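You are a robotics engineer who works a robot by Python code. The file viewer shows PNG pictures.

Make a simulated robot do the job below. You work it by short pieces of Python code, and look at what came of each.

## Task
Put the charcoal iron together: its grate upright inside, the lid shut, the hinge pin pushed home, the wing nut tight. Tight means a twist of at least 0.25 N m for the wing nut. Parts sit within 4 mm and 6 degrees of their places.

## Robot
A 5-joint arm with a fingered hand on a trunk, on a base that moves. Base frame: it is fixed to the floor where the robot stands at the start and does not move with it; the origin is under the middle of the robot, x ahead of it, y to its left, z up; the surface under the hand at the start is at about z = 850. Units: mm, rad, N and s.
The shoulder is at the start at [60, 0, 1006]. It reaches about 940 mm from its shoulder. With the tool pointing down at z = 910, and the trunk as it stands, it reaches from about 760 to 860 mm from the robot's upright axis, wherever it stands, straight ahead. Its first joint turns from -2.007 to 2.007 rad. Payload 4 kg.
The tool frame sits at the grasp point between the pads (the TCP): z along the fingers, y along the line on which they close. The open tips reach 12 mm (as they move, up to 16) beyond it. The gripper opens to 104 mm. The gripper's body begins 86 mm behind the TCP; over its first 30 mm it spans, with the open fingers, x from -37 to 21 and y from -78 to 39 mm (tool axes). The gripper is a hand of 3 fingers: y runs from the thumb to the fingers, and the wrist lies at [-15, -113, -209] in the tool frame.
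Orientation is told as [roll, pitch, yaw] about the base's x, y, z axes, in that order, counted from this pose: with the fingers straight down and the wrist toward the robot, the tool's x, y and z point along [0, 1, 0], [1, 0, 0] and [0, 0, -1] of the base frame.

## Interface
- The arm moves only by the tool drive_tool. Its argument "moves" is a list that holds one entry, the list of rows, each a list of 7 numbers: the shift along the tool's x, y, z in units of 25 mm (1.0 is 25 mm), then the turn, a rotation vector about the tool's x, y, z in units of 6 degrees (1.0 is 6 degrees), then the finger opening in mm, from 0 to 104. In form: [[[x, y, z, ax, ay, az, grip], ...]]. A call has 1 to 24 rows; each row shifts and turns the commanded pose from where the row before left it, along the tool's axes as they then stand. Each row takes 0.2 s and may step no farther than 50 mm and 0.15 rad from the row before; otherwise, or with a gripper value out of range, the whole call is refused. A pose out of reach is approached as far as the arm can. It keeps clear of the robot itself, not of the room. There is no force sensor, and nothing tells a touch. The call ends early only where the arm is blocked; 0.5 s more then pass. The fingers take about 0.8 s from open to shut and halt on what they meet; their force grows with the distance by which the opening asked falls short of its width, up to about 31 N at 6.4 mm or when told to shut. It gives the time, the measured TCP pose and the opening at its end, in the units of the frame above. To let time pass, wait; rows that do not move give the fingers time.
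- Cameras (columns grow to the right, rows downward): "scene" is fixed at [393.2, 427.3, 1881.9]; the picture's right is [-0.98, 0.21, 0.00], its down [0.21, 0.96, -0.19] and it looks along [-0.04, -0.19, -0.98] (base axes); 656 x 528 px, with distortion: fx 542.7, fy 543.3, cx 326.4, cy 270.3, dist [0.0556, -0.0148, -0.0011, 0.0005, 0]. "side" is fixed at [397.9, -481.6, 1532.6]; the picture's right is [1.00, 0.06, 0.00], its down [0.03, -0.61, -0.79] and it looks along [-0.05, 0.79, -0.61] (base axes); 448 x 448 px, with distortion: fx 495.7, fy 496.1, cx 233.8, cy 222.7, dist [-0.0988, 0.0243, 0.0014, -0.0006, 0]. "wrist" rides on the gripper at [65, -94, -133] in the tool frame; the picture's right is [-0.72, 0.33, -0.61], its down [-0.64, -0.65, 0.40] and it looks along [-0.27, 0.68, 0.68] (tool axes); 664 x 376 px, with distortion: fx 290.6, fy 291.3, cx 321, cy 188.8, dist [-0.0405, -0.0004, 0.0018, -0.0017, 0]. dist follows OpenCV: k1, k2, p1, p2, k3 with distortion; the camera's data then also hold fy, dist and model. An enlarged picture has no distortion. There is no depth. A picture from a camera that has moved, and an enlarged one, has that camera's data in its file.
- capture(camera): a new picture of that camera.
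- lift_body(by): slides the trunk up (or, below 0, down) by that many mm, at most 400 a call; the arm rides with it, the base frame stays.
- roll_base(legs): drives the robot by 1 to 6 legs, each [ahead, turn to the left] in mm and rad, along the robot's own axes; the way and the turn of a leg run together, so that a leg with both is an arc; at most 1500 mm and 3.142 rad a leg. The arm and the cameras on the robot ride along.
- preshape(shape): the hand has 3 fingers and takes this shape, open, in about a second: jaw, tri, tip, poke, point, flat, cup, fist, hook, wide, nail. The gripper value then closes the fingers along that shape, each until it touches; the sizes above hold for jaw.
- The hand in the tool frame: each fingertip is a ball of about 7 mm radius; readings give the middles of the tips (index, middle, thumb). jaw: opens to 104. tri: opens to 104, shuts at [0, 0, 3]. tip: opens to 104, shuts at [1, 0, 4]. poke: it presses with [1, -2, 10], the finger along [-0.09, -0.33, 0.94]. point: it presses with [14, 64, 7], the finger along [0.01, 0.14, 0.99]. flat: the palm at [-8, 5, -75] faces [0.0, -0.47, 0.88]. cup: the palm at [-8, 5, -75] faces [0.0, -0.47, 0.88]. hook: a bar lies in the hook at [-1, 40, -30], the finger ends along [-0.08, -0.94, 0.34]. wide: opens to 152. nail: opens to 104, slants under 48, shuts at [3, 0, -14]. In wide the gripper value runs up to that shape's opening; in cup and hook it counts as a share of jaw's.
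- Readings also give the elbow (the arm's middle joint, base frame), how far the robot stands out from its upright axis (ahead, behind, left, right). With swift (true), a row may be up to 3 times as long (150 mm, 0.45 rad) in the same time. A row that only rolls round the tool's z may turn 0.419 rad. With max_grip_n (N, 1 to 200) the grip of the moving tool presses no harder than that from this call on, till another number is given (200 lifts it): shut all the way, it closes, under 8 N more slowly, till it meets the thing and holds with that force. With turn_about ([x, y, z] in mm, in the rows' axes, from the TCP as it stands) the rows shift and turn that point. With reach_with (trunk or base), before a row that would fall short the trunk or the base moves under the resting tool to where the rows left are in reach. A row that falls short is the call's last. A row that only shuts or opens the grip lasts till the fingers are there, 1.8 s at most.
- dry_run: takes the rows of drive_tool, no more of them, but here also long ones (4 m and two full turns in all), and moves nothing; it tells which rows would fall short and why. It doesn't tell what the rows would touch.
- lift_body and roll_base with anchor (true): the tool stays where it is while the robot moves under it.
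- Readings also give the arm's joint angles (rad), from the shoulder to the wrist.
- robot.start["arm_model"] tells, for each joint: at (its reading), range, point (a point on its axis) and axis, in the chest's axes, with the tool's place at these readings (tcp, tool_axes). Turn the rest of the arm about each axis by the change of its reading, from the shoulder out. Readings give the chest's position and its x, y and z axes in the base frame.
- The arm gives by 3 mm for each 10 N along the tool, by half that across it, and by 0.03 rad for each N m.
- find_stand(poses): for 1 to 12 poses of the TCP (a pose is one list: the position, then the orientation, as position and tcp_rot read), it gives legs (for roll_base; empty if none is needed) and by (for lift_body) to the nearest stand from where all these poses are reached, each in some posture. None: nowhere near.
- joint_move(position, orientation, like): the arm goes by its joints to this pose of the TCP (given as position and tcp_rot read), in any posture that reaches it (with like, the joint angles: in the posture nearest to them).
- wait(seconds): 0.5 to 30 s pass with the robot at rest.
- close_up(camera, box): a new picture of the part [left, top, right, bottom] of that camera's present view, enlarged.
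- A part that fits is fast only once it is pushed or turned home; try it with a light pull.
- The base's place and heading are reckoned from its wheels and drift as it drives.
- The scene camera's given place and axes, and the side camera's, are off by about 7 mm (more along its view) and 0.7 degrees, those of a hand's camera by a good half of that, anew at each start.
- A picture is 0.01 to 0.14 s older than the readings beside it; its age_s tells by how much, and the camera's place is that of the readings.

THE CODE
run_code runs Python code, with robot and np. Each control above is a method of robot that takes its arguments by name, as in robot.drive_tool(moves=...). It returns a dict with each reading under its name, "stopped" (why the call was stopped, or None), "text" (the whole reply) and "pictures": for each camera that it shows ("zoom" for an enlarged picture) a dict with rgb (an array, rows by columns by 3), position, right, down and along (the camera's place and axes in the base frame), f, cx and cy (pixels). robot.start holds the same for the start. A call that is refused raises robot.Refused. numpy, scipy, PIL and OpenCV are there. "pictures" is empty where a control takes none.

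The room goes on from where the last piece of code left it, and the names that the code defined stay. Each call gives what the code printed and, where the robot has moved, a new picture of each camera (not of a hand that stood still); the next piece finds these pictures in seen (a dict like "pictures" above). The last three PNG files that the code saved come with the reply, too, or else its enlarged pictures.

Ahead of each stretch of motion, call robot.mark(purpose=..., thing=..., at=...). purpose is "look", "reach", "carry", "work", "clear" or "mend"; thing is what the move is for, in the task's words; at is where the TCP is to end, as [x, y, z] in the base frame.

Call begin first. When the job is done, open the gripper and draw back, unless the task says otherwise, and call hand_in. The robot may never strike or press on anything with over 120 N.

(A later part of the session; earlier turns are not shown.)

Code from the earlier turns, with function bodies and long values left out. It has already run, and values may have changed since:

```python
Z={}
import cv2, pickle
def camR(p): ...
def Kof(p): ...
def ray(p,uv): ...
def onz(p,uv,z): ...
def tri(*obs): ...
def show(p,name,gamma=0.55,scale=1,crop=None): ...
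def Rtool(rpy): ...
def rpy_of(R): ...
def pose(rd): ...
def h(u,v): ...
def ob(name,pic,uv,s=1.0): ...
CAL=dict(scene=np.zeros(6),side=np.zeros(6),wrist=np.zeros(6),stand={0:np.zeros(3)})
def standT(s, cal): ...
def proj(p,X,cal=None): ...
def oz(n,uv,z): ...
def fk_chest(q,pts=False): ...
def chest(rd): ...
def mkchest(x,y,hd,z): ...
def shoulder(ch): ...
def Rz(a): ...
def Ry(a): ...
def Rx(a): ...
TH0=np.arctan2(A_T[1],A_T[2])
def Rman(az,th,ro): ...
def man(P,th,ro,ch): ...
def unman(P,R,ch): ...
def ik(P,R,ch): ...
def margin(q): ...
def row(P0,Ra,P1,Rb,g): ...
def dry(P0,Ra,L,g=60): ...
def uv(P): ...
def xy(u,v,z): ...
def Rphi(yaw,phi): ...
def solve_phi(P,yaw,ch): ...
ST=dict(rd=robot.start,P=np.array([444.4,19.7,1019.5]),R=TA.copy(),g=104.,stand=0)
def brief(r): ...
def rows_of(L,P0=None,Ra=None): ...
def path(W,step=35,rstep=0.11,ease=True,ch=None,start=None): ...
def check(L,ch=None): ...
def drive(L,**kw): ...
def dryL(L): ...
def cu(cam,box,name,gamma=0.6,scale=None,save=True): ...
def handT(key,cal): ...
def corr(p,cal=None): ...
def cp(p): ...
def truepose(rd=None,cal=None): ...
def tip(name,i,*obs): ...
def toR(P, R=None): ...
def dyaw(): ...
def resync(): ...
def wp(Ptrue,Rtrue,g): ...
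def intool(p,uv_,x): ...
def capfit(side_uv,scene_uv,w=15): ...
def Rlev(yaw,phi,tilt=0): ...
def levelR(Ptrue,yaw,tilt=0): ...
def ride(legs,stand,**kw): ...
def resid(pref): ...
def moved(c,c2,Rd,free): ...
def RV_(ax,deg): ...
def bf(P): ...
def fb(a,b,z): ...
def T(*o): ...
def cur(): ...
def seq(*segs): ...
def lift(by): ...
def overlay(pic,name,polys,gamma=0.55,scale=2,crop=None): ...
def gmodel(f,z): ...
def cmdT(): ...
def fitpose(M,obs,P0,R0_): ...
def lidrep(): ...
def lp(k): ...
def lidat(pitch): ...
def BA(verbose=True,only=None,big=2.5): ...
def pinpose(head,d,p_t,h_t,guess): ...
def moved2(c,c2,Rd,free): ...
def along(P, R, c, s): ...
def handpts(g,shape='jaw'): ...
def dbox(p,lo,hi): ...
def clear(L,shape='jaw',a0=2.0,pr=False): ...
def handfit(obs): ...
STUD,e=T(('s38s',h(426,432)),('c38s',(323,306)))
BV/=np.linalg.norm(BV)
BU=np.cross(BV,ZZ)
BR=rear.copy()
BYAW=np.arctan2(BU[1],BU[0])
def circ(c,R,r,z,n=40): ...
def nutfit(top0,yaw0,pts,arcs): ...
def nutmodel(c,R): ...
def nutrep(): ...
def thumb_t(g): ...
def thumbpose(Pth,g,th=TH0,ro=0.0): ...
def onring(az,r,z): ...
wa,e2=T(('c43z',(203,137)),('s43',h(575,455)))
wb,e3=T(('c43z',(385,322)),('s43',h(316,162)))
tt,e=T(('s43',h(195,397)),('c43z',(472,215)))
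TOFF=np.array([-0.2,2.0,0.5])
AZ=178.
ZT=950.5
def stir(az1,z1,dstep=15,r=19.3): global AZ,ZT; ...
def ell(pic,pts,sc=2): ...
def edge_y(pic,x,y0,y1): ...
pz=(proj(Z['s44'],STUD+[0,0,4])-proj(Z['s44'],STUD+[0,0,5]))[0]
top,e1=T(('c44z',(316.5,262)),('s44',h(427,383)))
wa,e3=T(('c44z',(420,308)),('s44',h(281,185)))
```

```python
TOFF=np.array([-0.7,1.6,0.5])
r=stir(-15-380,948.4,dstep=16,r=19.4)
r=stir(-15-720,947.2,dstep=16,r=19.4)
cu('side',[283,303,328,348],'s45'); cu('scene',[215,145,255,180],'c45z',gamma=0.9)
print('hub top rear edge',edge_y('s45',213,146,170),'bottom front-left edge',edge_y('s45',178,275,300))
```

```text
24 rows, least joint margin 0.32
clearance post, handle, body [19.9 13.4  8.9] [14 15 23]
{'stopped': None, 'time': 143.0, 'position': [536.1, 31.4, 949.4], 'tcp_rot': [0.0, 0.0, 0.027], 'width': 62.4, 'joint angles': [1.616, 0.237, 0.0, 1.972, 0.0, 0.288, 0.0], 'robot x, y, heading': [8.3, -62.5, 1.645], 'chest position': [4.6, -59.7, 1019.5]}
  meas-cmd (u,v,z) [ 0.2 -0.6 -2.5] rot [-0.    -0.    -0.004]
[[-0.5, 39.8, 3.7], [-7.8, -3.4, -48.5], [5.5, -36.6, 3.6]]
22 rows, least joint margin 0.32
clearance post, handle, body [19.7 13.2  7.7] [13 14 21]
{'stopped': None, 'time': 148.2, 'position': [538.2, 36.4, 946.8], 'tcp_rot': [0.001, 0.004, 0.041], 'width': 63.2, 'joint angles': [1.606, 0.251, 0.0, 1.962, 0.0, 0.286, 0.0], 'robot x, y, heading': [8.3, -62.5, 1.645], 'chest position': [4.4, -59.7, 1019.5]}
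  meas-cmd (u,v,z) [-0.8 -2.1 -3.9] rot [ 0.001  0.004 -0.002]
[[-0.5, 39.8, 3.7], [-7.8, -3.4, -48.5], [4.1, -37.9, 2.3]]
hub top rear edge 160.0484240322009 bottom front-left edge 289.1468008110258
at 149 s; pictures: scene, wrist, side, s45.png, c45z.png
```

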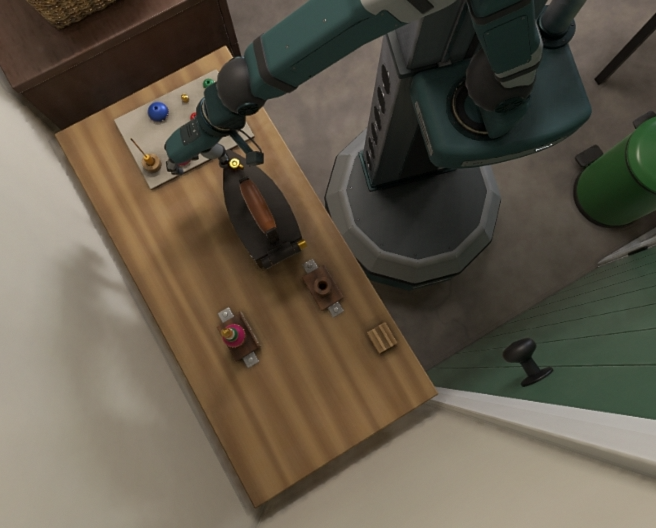

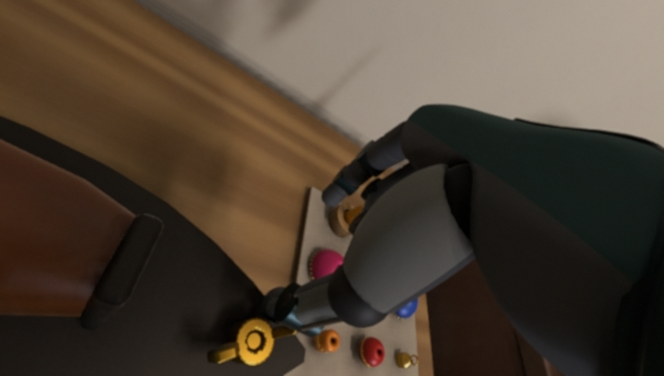

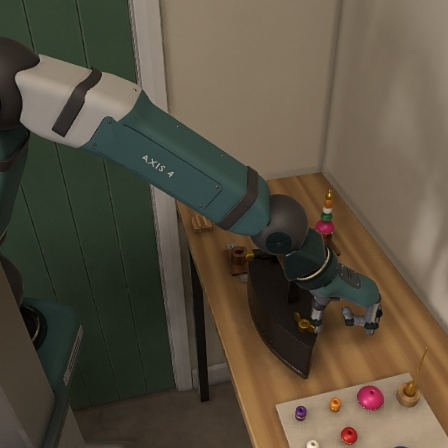

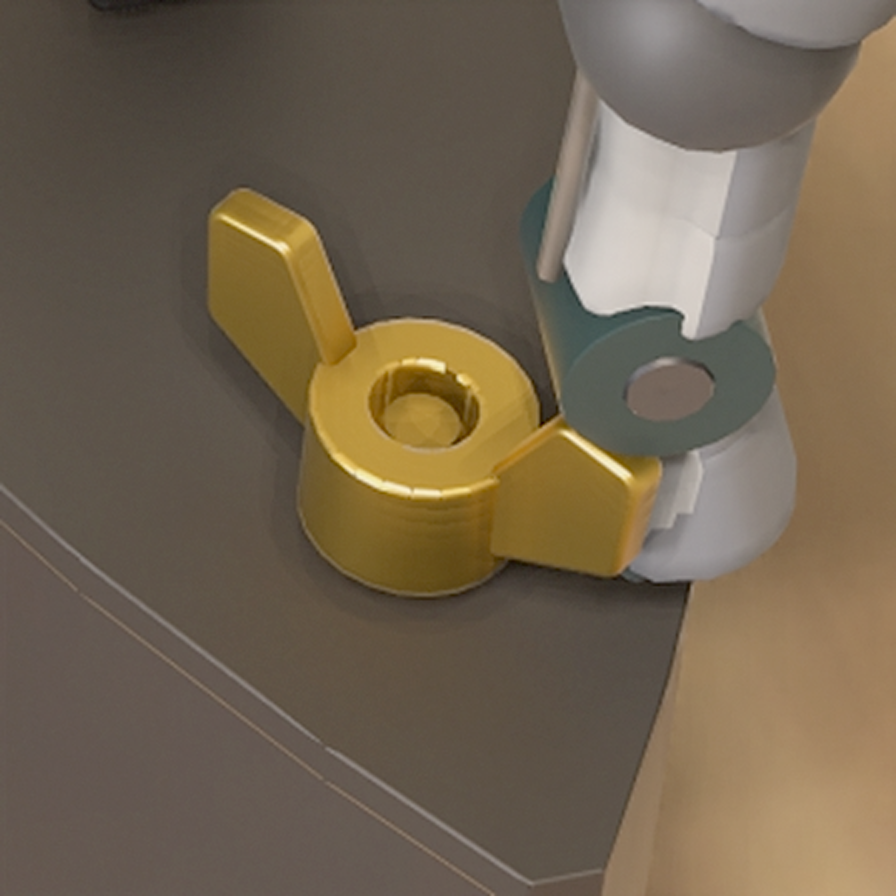

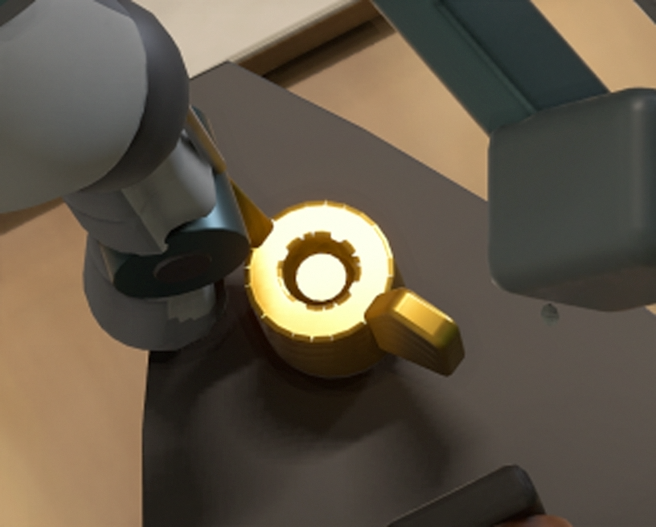

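```python
ZT=948.6
r=stir(AZ-360,948.6,dstep=16,r=19.6)
cu('side',[283,303,328,348],'s46'); cu('scene',[215,145,255,180],'c46z',gamma=0.9)
print('hub top rear edge',edge_y('s46',211,152,176),'bottom front-left edge',edge_y('s46',178,280,305))
```

```text
23 rows, least joint margin 0.32
clearance post, handle, body [19.7 13.1  9.1] [14 15  0]
{'stopped': None, 'time': 153.9, 'position': [539.9, 38.1, 950.6], 'tcp_rot': [0.001, 0.004, 0.041], 'width': 63.8, 'joint angles': [1.604, 0.25, 0.0, 1.955, 0.0, 0.295, 0.002], 'robot x, y, heading': [8.3, -62.5, 1.645], 'chest position': [4.5, -59.7, 1019.5]}
  meas-cmd (u,v,z) [ 1.2 -0.8 -1.5] rot [ 0.001  0.004 -0.002]
[[-0.5, 39.8, 3.7], [-7.8, -3.4, -48.5], [3.5, -39.5, 3.9]]
hub top rear edge 164.9446859417488 bottom front-left edge 295.06809367828345
at 154 s; pictures: scene, wrist, side, s46.png, c46z.png
```

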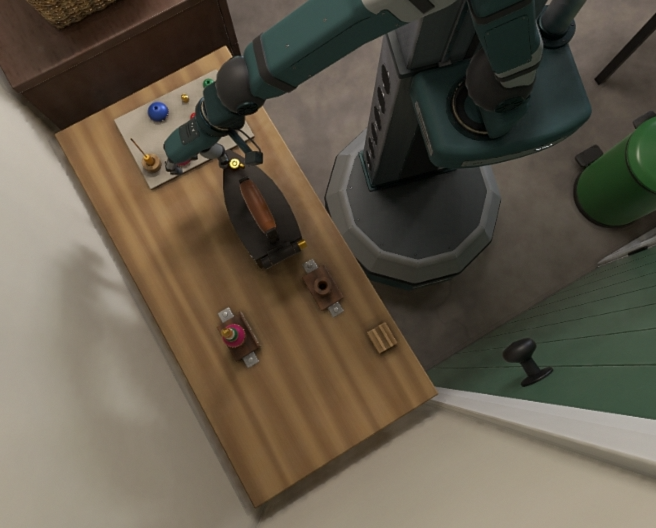

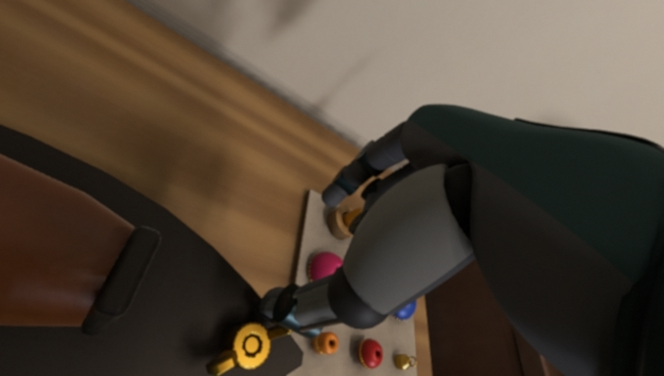

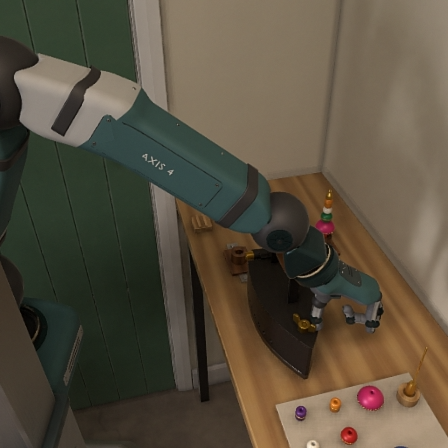

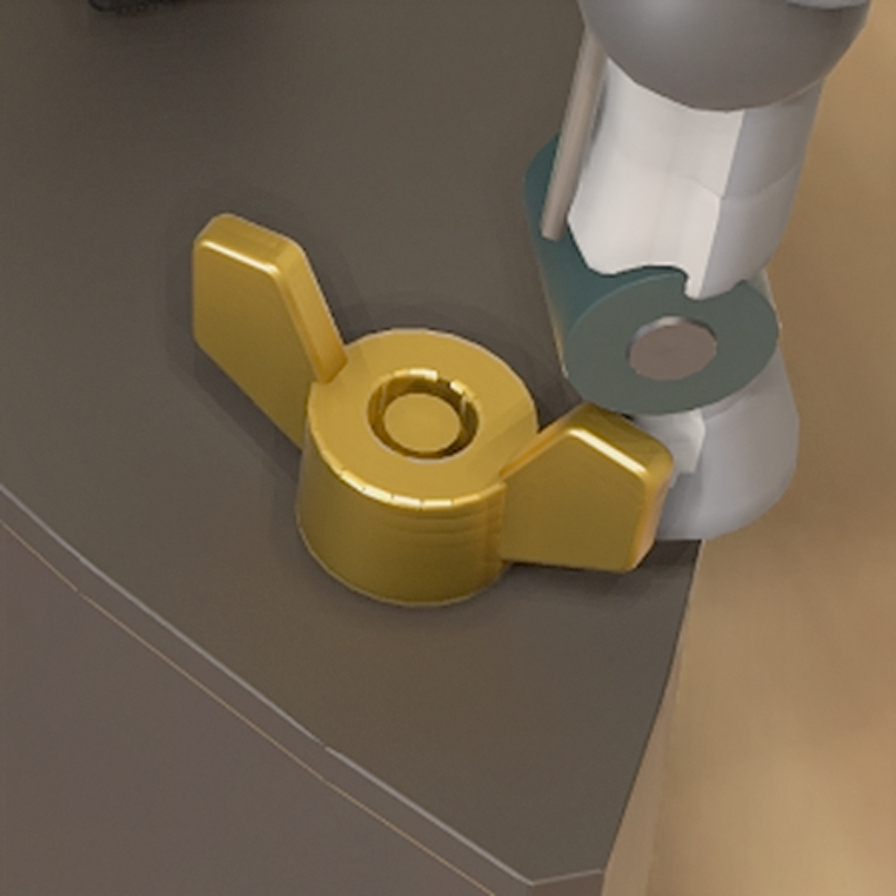

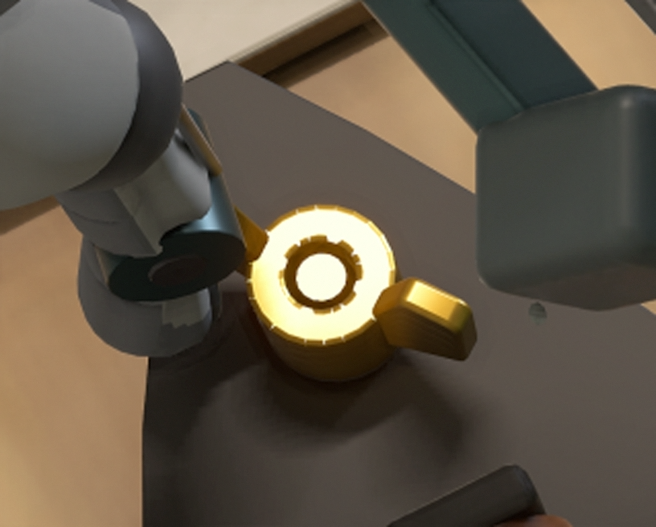

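```python
def wingfit(pic,zt):
    g=Z[pic]['rgb'].astype(float); m=((g[...,0]-g[...,2])>0.62*g[...,0])&(g[...,0]>45)
    best=[]
    prof=[(9,-10.5),(19.5,-3.5),(21,6.5),(15.5,9),(9,-0.5)]
    for a in range(0,180,2):
        im=np.zeros(m.shape,np.uint8); R=Rz(np.radians(a)); c=np.r_[STUD[:2],zt]
        for sg in (1,-1):
            q=proj(Z[pic],np.array([c+R@np.array([sg*x,y,z]) for x,z in prof for y in (-2,2)])); cv2.fillConvexPoly(im,cv2.convexHull(np.round(q).astype(np.int32)),1)
        q=proj(Z[pic],np.r_[circ(c,R,9,0),circ(c,R,9,-12)]); cv2.fillConvexPoly(im,cv2.convexHull(np.round(q).astype(np.int32)),0)
        best.append((m[im>0].sum()-0.3*(~m)[im>0].sum(),a))
    return max(best)[1]
print([wingfit(p_,z_) for p_,z_ in (('s43',950.6),('s44',950),('s45',947.4),('s46',946.2))])
r=stir(AZ-150,948.2,dstep=15,r=19.4)
cu('side',[283,303,328,348],'s47'); cu('scene',[215,145,255,180],'c47z',gamma=0.9); print(AZ%360,wingfit('s47',945.7))
```

```text
[120, 132, 138, 146]
10 rows, least joint margin 0.32
clearance post, handle, body [41.4 37.4  8.7] [9 9 9]
{'stopped': None, 'time': 156.7, 'position': [500.7, 36.8, 948.2], 'tcp_rot': [0.0, 0.004, 0.043], 'width': 66.8, 'joint angles': [1.602, 0.154, 0.0, 2.091, 0.0, 0.257, -0.002], 'robot x, y, heading': [8.3, -62.5, 1.645], 'chest position': [4.5, -60.1, 1019.4]}
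  meas-cmd (u,v,z) [-0.3 -0.6 -3.5] rot [-0.     0.004 -0.001]
[[-0.5, 39.8, 3.7], [-7.8, -3.4, -48.5], [0.5, -41.1, 3.7]]
195 172
at 157 s; pictures: scene, wrist, side, s47.png, c47z.png
```

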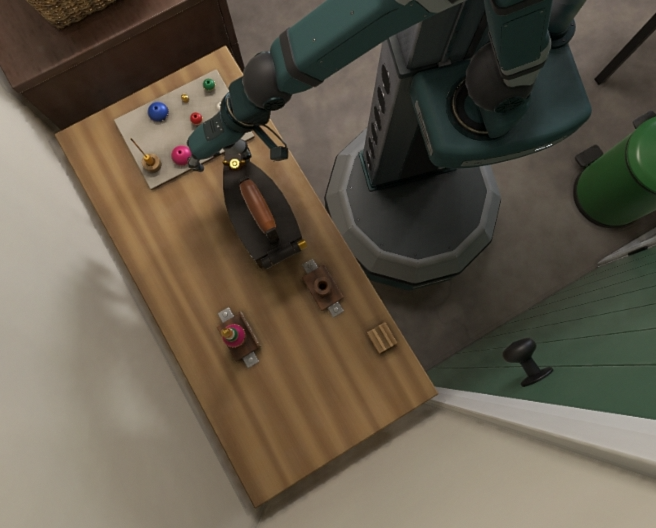

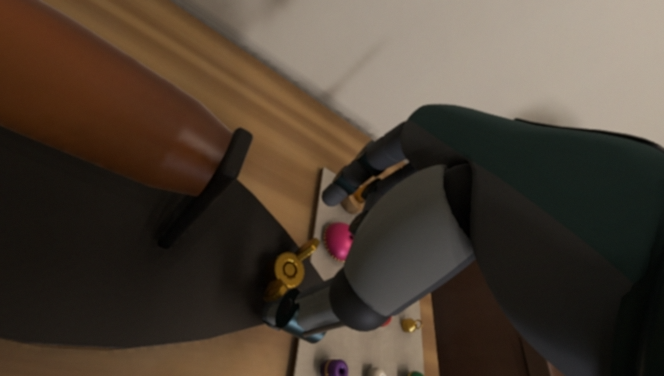

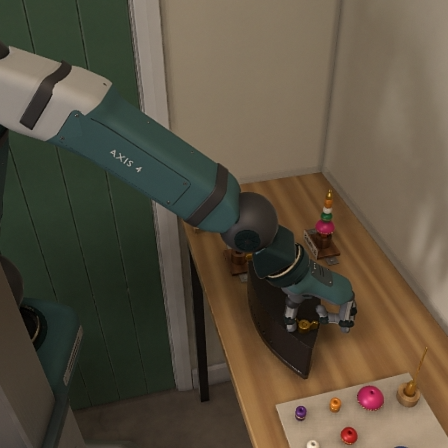

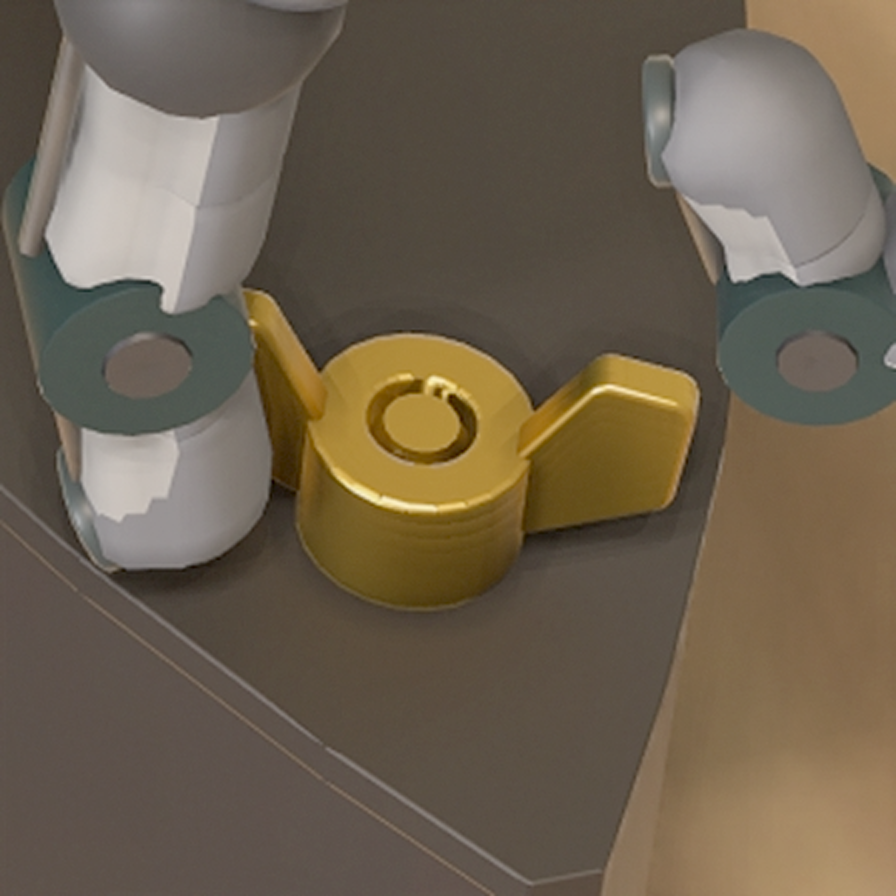

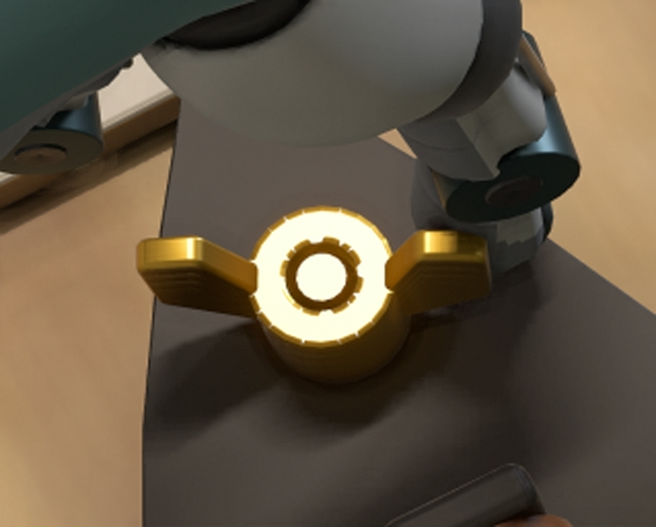

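```python
print(AZ,ZT,TOFF,STUD)
cu('side',[283,303,328,348],'s_a')
cu('scene',[215,145,255,180],'c_a',gamma=0.9)
```

```text
-1245 948.2 [-0.7  1.6  0.5] [479.51   25.793 945.269]
at 157 s; pictures: s_a.png, c_a.png
```

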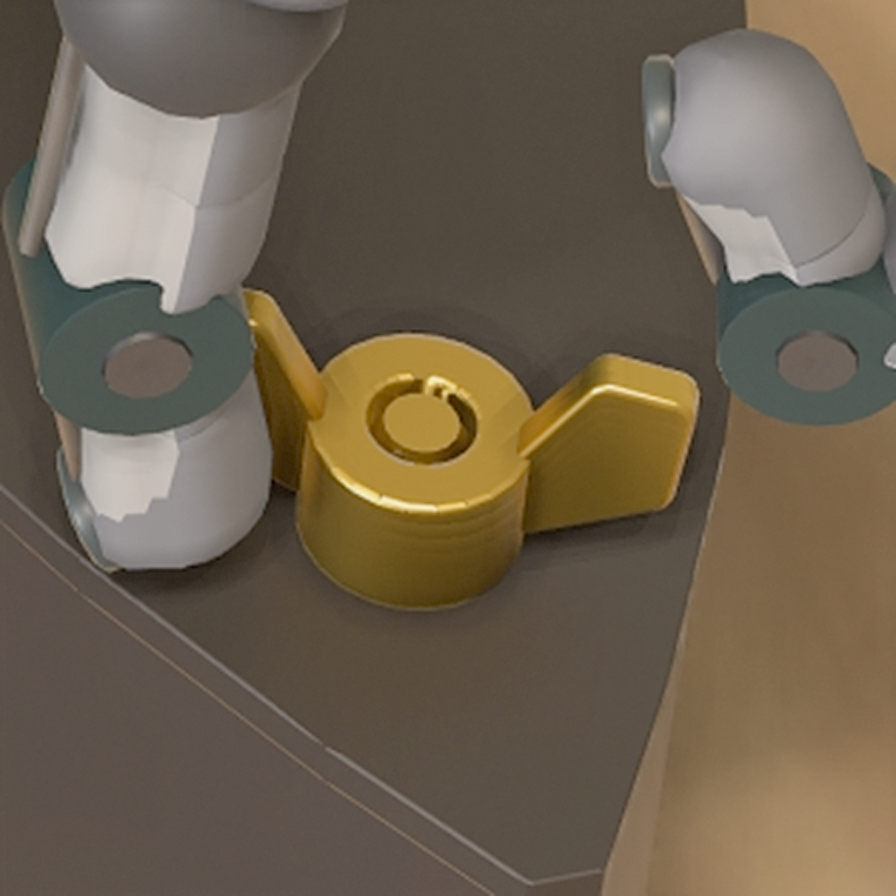

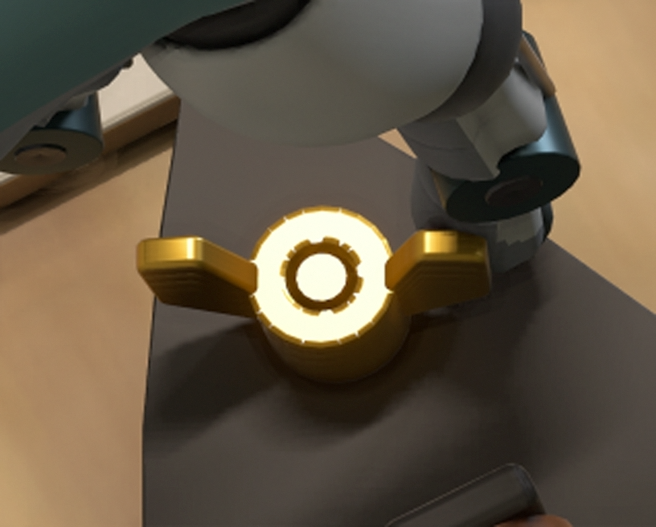

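```python
rr=stir(AZ-60,948.2,dstep=15,r=19.4)
cu('side',[283,303,328,348],'s_b'); print('wing',wingfit('s_b',945.5),'thumb',AZ%360)
cu('scene',[215,145,255,180],'c_b',gamma=0.9)
```

```text
4 rows, least joint margin 0.37
clearance post, handle, body [23.1 19.   8.7] [3 3 0]
{'stopped': None, 'time': 158.1, 'position': [504.8, 58.0, 950.0], 'tcp_rot': [0.002, 0.006, 0.084], 'width': 65.6, 'joint angles': [1.56, 0.164, 0.0, 2.07, 0.0, 0.267, 0.003], 'robot x, y, heading': [8.3, -62.4, 1.647], 'chest position': [4.3, -59.9, 1019.4]}
  meas-cmd (u,v,z) [-0.4  0.1 -1.7] rot [ 0.002  0.006 -0.001]
[[-0.5, 39.8, 3.7], [-7.8, -3.4, -48.5], [3.2, -41.2, 3.2]]
wing 124 thumb 135
at 158 s; pictures: scene, wrist, side, s_b.png, c_b.png
```

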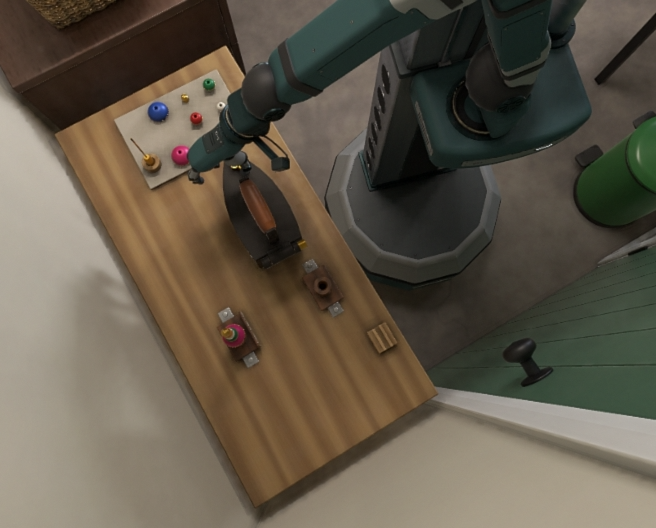

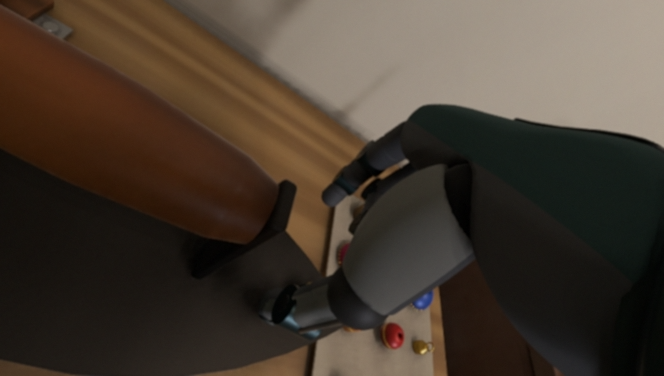

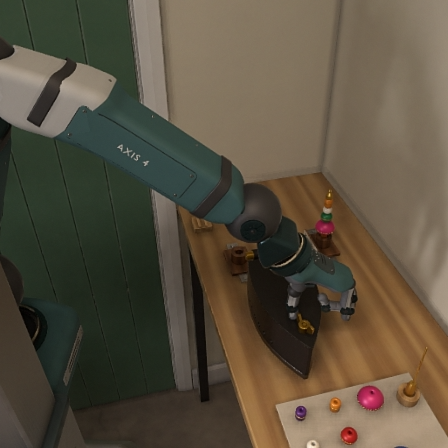

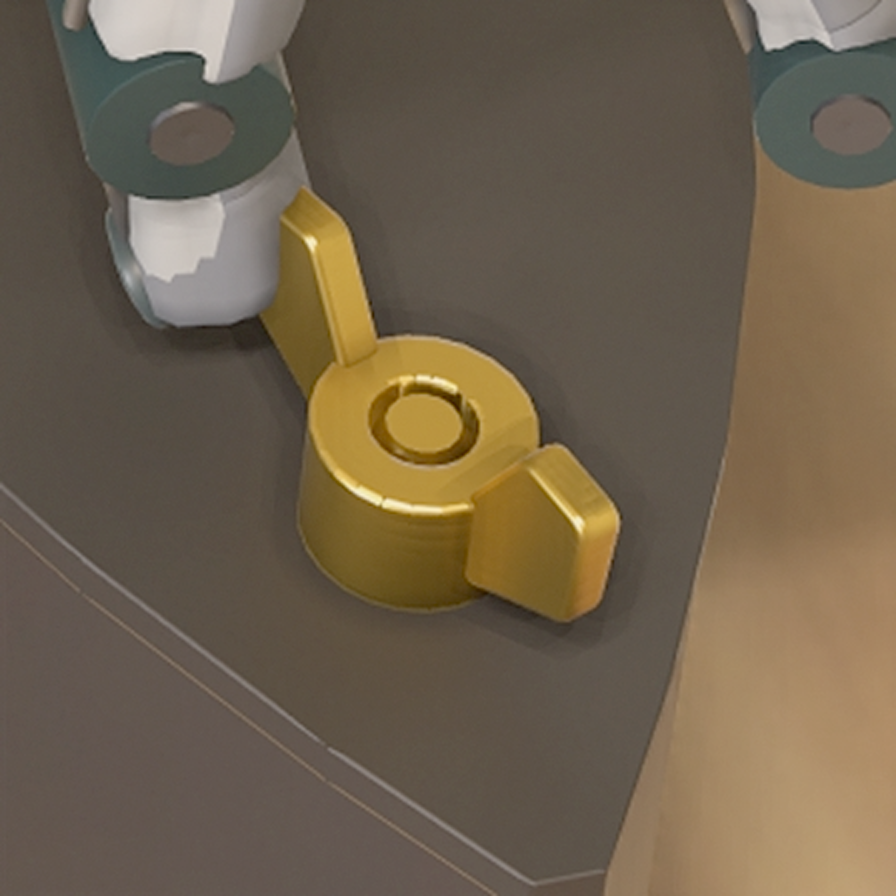

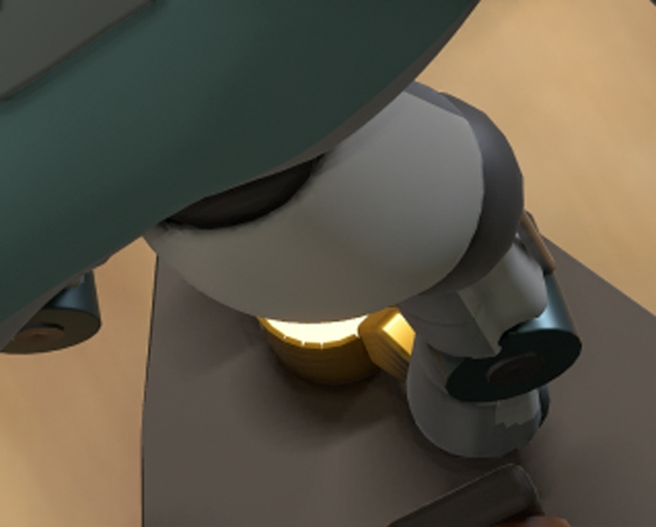

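```python
rr=stir(AZ-60,948.2,dstep=15,r=19.4)
cu('side',[283,303,328,348],'s_c'); print('wing',wingfit('s_c',945.5),'thumb',AZ%360)
cu('scene',[215,145,255,180],'c_c',gamma=0.9)
```

```text
4 rows, least joint margin 0.4
clearance post, handle, body [19.8 13.4  8.7] [1 2 0]
{'stopped': None, 'time': 159.4, 'position': [523.9, 63.9, 948.7], 'tcp_rot': [0.004, 0.006, 0.084], 'width': 64.5, 'joint angles': [1.557, 0.218, 0.0, 2.002, 0.0, 0.283, 0.005], 'robot x, y, heading': [8.3, -62.4, 1.647], 'chest position': [3.6, -58.8, 1020.7]}
  meas-cmd (u,v,z) [ 0.2 -0.1 -3. ] rot [ 0.004  0.006 -0.009]
[[-0.5, 39.8, 3.7], [-7.8, -3.4, -48.5], [3.7, -41.1, 3.4]]
wing 76 thumb 75
at 161 s; pictures: scene, wrist, side, s_c.png, c_c.png
```

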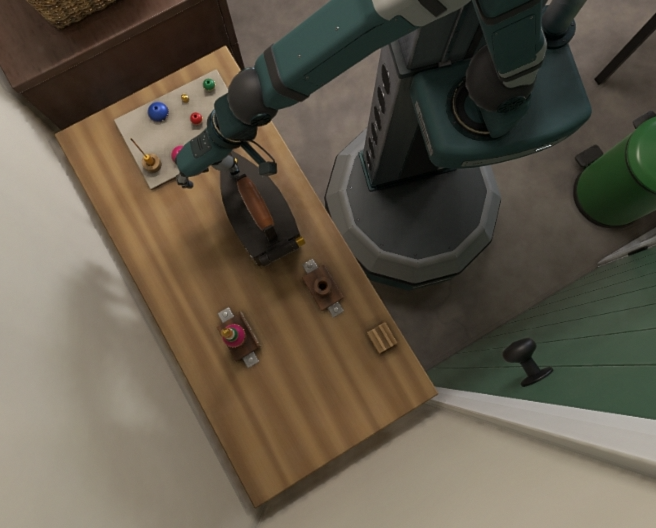

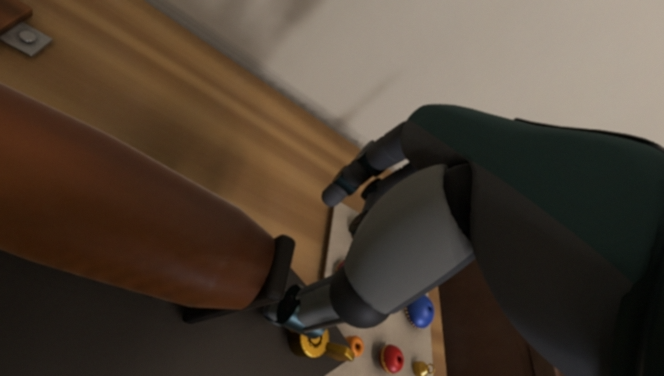

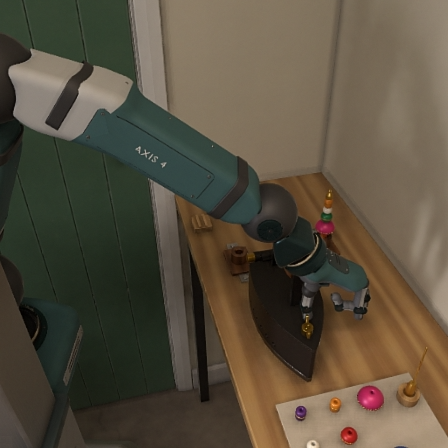

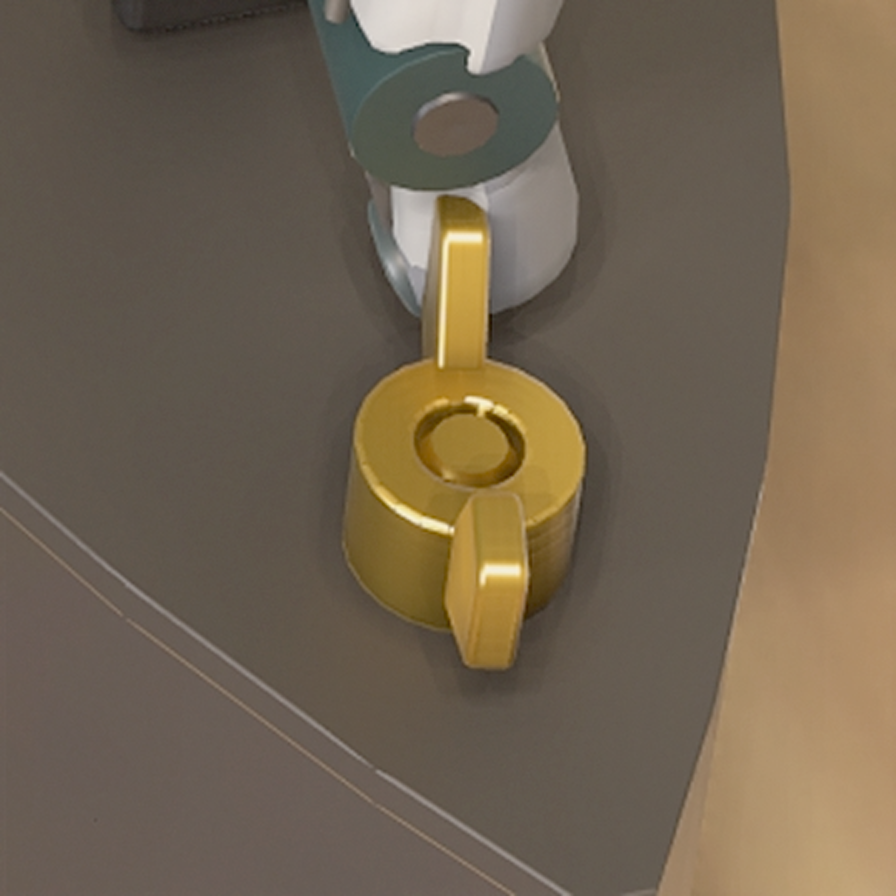

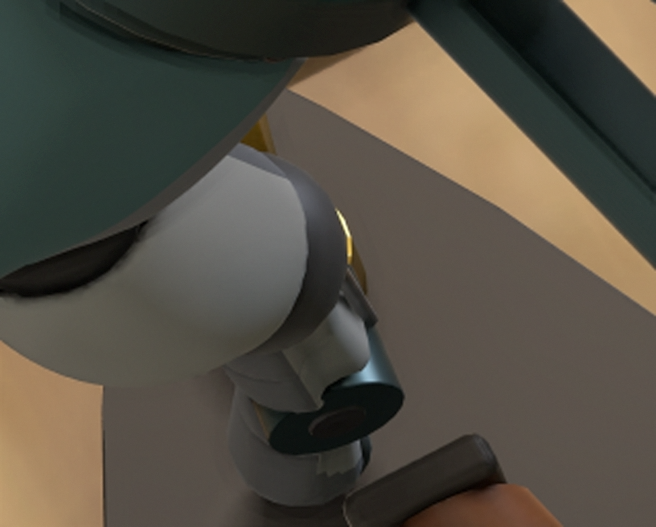

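```python
cu('side',[240,240,340,390],'s_d')
cu('scene',[200,130,330,280],'c_d',gamma=0.7)
print(Z['s_c']['rgb'].shape, Z['s_d']['rgb'].shape, Z['c_d']['rgb'].shape)
print(oz('s_b',h(424,420),945.3), oz('s_c',h(469,444),945.3))
```

```text
(448, 448, 3) (448, 448, 3) (527, 656, 3)
[479.8  26.2 945.3] [483.2  23.9 945.3]
at 161 s; pictures: s_d.png, c_d.png
```

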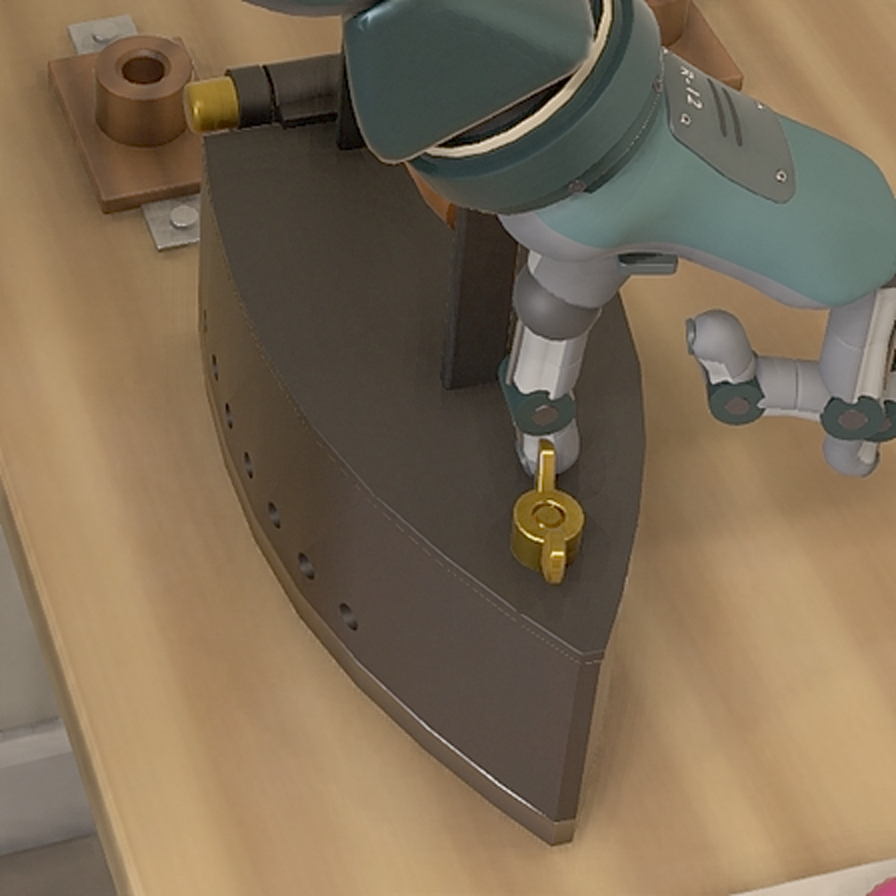

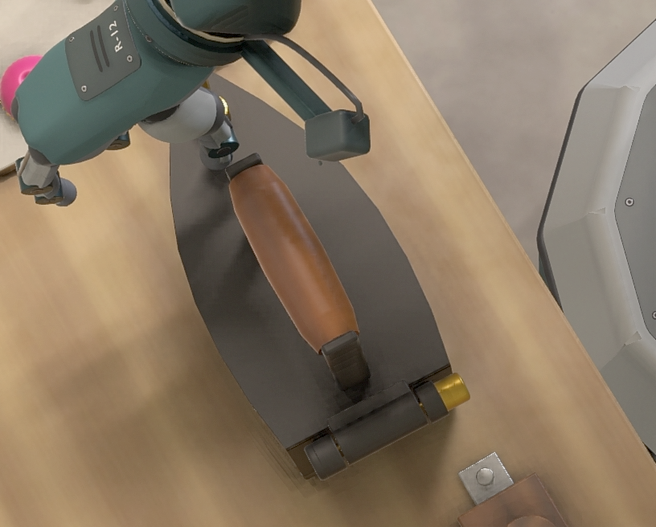

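```python
STUD0=STUD.copy()
STUD=STUD0+np.r_[(oz('s_c',h(469,444),945.3)-oz('s_b',h(424,420),945.3))[:2],0]
print('STUD',STUD,'wing',wingfit('s_c',945.5))
for nm,p in [('nose',(657,893)),('e1',(768,460)),('e2',(790,195)),('e3',(777,0))]:
    q=oz('s_c',h(*p),933.3); print(nm,q,(q-STUD).round(1))
print('before'); 
for nm,p in [('nose',(607,870)),('e1',(727,437)),('e2',(755,170)),('e3',(745,0))]:
    q=oz('s_b',h(*p),933.3); print(nm,q,(q-STUD0).round(1))
# wing tips
for nm,p in [('far wing top',(464,235)),('near wing top',(503,572))]:
    q=oz('s_c',h(*p),954.5); print(nm,q,(q-STUD).round(1),np.degrees(np.arctan2(*(q-STUD)[1::-1])).round(1))
# scene edges
for p in [(170,145),(171,205),(178,250),(198,300),(288,449),(447,365),(228,177),(257,153)]:
    print(p,oz('c_d',p,933.3))
print(truepose()); print(cmdT()); print(BR,BU,BV,BYAW,TH0)
```

```text
STUD [482.91   23.493 945.269] wing 90
nose [496.7  -9.5 933.3] [ 13.8 -33.  -12. ]
e1 [508.9  34.  933.3] [ 26.   10.5 -12. ]
e2 [513.2  62.4 933.3] [ 30.3  38.9 -12. ]
e3 [514.   84.2 933.3] [ 31.1  60.7 -12. ]
before
nose [493.1  -7.6 933.3] [ 13.6 -33.4 -12. ]
e1 [505.8  36.2 933.3] [ 26.3  10.4 -12. ]
e2 [510.5  65.  933.3] [ 31.   39.2 -12. ]
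e3 [511.3  84.  933.3] [ 31.8  58.2 -12. ]
far wing top [482.8  37.4 954.5] [-0.1 13.9  9.2] 90.5
near wing top [483.7   3.5 954.5] [  0.8 -20.    9.2] -87.7
(170, 145) [509.8  30.3 933.3]
(171, 205) [514.9  62.8 933.3]
(178, 250) [515.5  87.6 933.3]
(198, 300) [510.1 116.2 933.3]
(288, 449) [479.  202.9 933.3]
(447, 365) [391.4 176.6 933.3]
(228, 177) [483.2  54.  933.3]
(257, 153) [466.   44.2 933.3]
(array([524.161,  48.035, 948.7  ]), array([[-0.051,  0.999, -0.006],
       [ 0.999,  0.051,  0.004],
       [ 0.004, -0.006, -1.   ]]))
(array([523.988,  48.049, 951.7  ]), array([[-0.06 ,  0.998, -0.   ],
       [ 0.998,  0.06 , -0.   ],
       [ 0.   , -0.   , -1.   ]]))
[431.9 194.2 931.8] [ 0.962  0.272 -0.   ] [-0.272  0.962  0.   ] 0.2755175072400094 0.645780329625568
at 161 s; pictures: none, as the robot has not moved
```

```python
BR0=BR.copy(); BR=BR+np.r_[STUD[:2]-STUD0[:2],0]
def thumbwp(rel,z,g,yaw,tilt):
    Pth=np.r_[STUD[:2]+rel,z]+TOFF; P=Pth.copy()
    for _ in range(4):
        R,f=levelR(P,np.radians(yaw),np.radians(tilt)); P=Pth-R@thumb_t(g)
    return P,R,f
W=[]
for rel,z,g,yaw,tilt in [((-0.5,29.5),949,64,2,-2),((-10,28.5),949.5,58,-1,-10),((-16.5,22),949.5,52,-4,-18),((-16.6,17.0),949.5,48,-6,-23)]:
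    P,R,f=thumbwp(np.array(rel),z,g,yaw,tilt); W.append(wp(P,R,g)); print((P-np.r_[STUD[:2],0]).round(1),round(np.degrees(f),1),'index',(P+R@np.array([0,g/2+7,3.7])-TOFF-np.r_[STUD[:2],0]).round(1))
L=path(W,step=12,rstep=0.09)
check(L); clear(L,'tip',a0=0,pr=True); dryL(L)
Rs,ts=standT(ST['stand'],CAL)
for P,R,g in L: print((Rs@(P+R@thumb_t(g))+ts-TOFF-np.r_[STUD[:2],0]).round(1),(Rs@(P+R@np.array([0,g/2+7,3.7]))+ts-TOFF-np.r_[STUD[:2],0]).round(1),round(g))
```

```text
[ 38.1  31.9 951.1] 1.4 index [ 77.6  31.7 945.6]
[ 25.4  28.8 946.6] 2.6 index [ 61.   26.8 936.3]
[ 15.2  20.7 942.6] 2.7 index [ 46.1  17.2 928.4]
[ 12.4  14.9 940.5] 2.4 index [ 40.   10.6 924.5]
8 rows, least joint margin 0.37
clearance post, handle, body [13.   4.5 -6.5] [1 1 7]
[[15. 13. 14. 15. 18. 21. 24. 25.]
 [ 8.  5.  5.  7. 10. 14. 17. 18.]
 [ 9. 10. 10. 10.  6. -1. -5. -6.]]
every row is in reach
fingertips at the last pose, as now bent (base frame): [[531.0, 50.0, 919.0], [511.0, 41.0, 983.0], [458.0, 56.0, 951.0]]
[  0.8  26.2 948.6] [ 80.   29.5 946.7] 65
[ -3.1  29.9 949.4] [ 73.1  30.7 943.2] 62
[ -7.8  29.2 949.5] [ 65.   28.3 938.6] 59
[-11.9  27.5 949.5] [ 57.3  25.1 934.3] 57
[-15.4  24.2 949.5] [ 49.7  20.2 930.4] 54
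[-16.8  20.5 949.5] [ 44.   15.2 927.1] 51
[-16.8  18.2 949.5] [ 41.2  12.1 925.3] 49
[-16.6  17.  949.5] [ 40.   10.6 924.5] 48
at 161 s; pictures: scene, wrist, side
```

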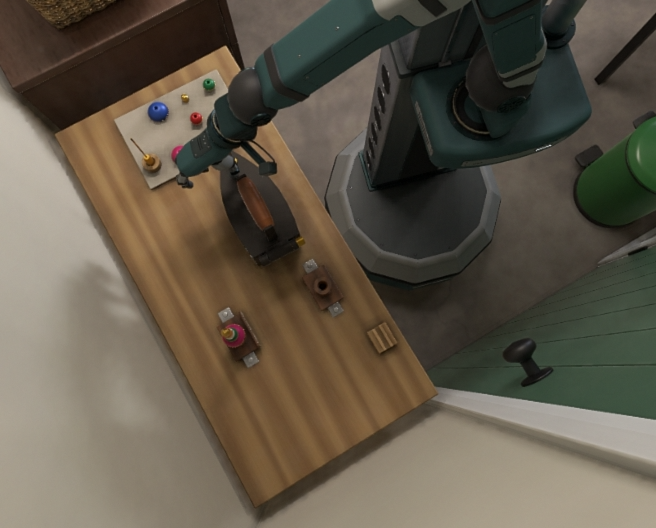

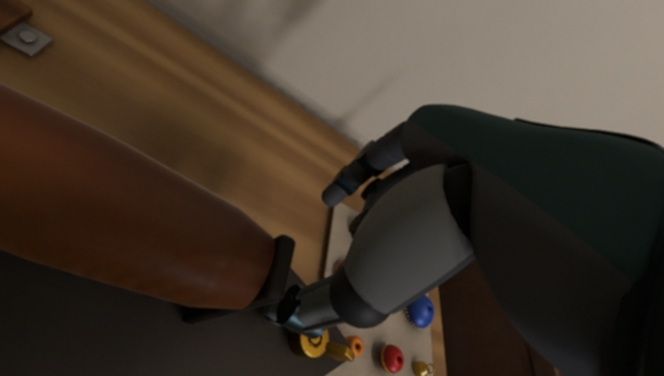

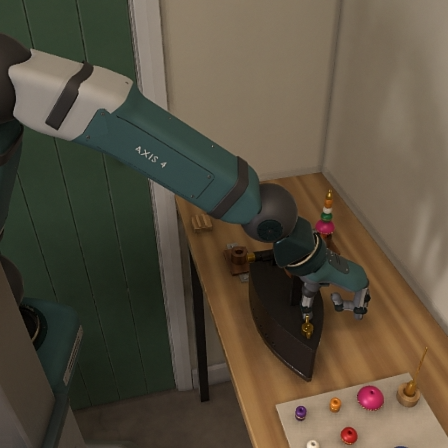

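```python
robot.mark(purpose='reach',thing='wing nut',at=np.round(L[-1][0]).tolist())
rr=drive(L); print(rr['fingertips'])
cu('side',[280,295,340,355],'s_e'); print('wing',wingfit('s_e',945.5))
cu('scene',[200,135,260,183],'c_e',gamma=0.8)
P,R=truepose(); print(P,R)
```

```text
{'stopped': None, 'time': 163.2, 'position': [496.2, 51.1, 937.9], 'tcp_rot': [0.042, 0.403, -0.073], 'width': 47.6, 'joint angles': [1.583, 0.344, 0.0, 1.775, 0.0, 0.777, 0.157], 'robot x, y, heading': [8.3, -62.5, 1.645], 'chest position': [5.6, -59.8, 1018.8]}
  meas-cmd (u,v,z) [ 0.2 -2.3 -2.6] rot [ 0.001  0.002 -0.001]
[[-0.3, 31.6, 3.7], [-8.8, -3.0, -47.2], [0.6, -31.9, 2.9]]
wing 84
[496.059  36.145 937.9  ] [[ 0.122  0.915 -0.385]
 [ 0.992 -0.097  0.083]
 [ 0.039 -0.392 -0.919]]
at 163 s; pictures: scene, wrist, side, s_e.png, c_e.png
```

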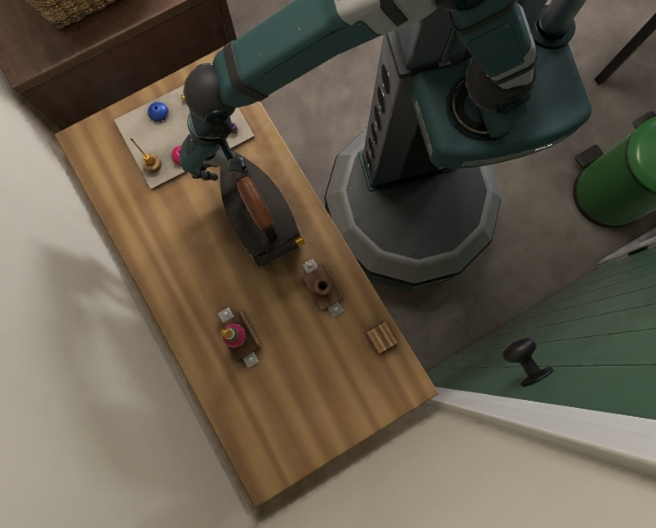

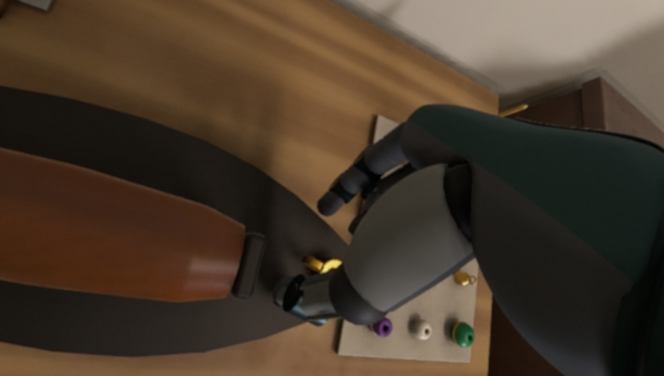

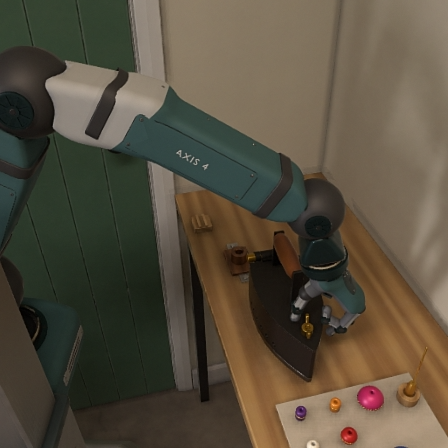

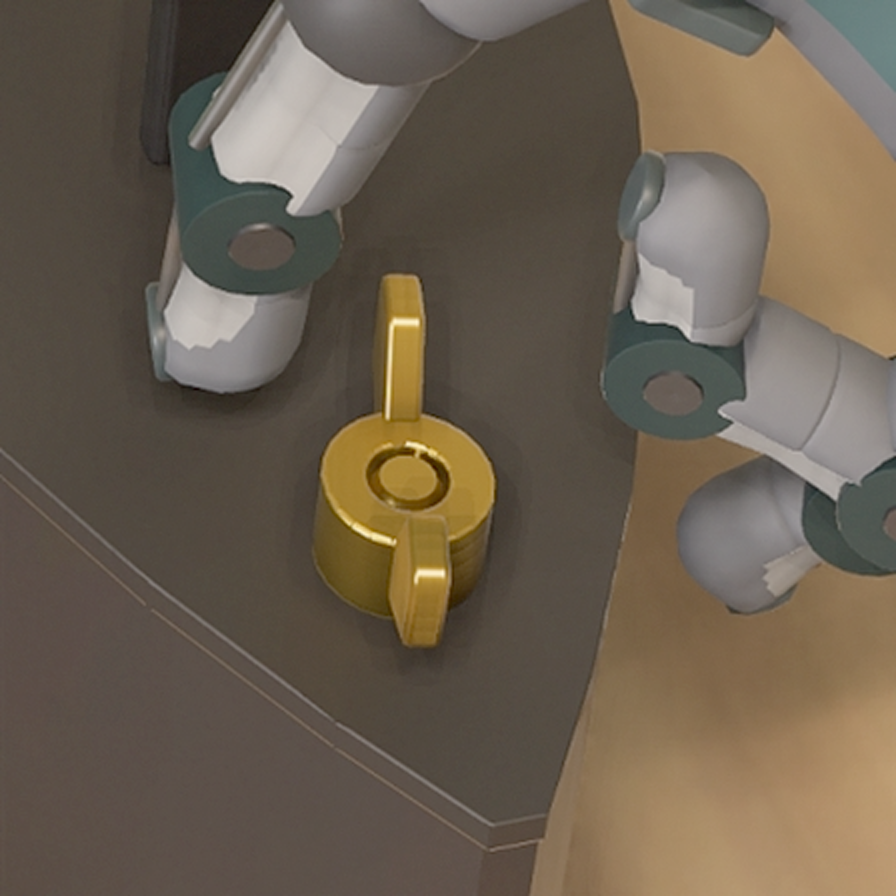

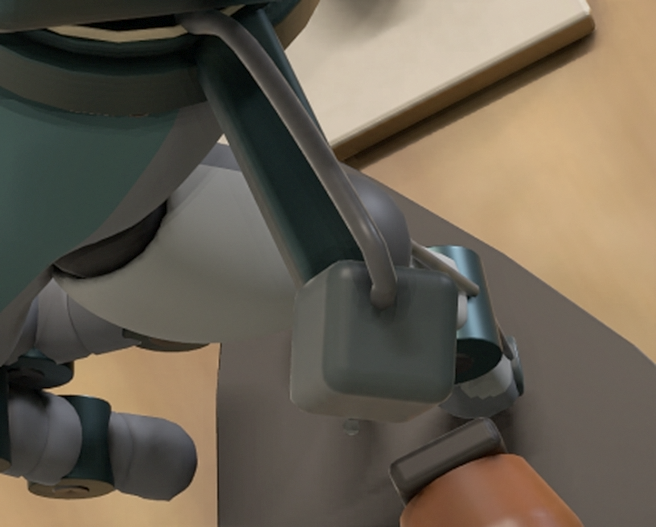

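```python
ft=np.array(rr['fingertips']); P,R=truepose()
tips=P+(R@ft.T).T
print('model tips rel stud',(tips-np.r_[STUD[:2],0]).round(1))
print('index tri',T(('s_e',h(745,535)),('c_e',(152,455))))
print('thumb tri',T(('s_e',h(232,320)),('c_e',(478,372))))
print('stud',oz('s_e',h(408,476),945.3), STUD)
print('thumb on z',[ (oz('s_e',h(232,320),z)-np.r_[STUD[:2],0]).round(1) for z in (945,947,949)])
def ball(pic,c,r=7):
    p=Z[pic]; a=np.linspace(0,2*np.pi,40); return c+r*(np.outer(np.cos(a),p['right'])+np.outer(np.sin(a),p['down']))
overlay('s_e','o1',[(ball('s_e',t),(0,255,0)) for t in tips])
overlay('c_e','o2',[(ball('c_e',t),(0,255,0)) for t in tips],scale=1)
```

```text
model tips rel stud [[ 40.6   9.6 922.1]
 [ 27.5   0.3 982.1]
 [-17.1  16.6 947.8]]
index tri (array([523.879,  33.818, 922.675]), [0.2, 0.2])
thumb tri (array([466.023,  40.31 , 946.032]), [0.7, 0.7])
stud [484.4  20.6 945.3] [482.91   23.493 945.269]
thumb on z [array([-16. ,  17.8, 945. ]), array([-16.2,  16. , 947. ]), array([-16.5,  14.2, 949. ])]
at 163 s; pictures: o1.png, o2.png
```

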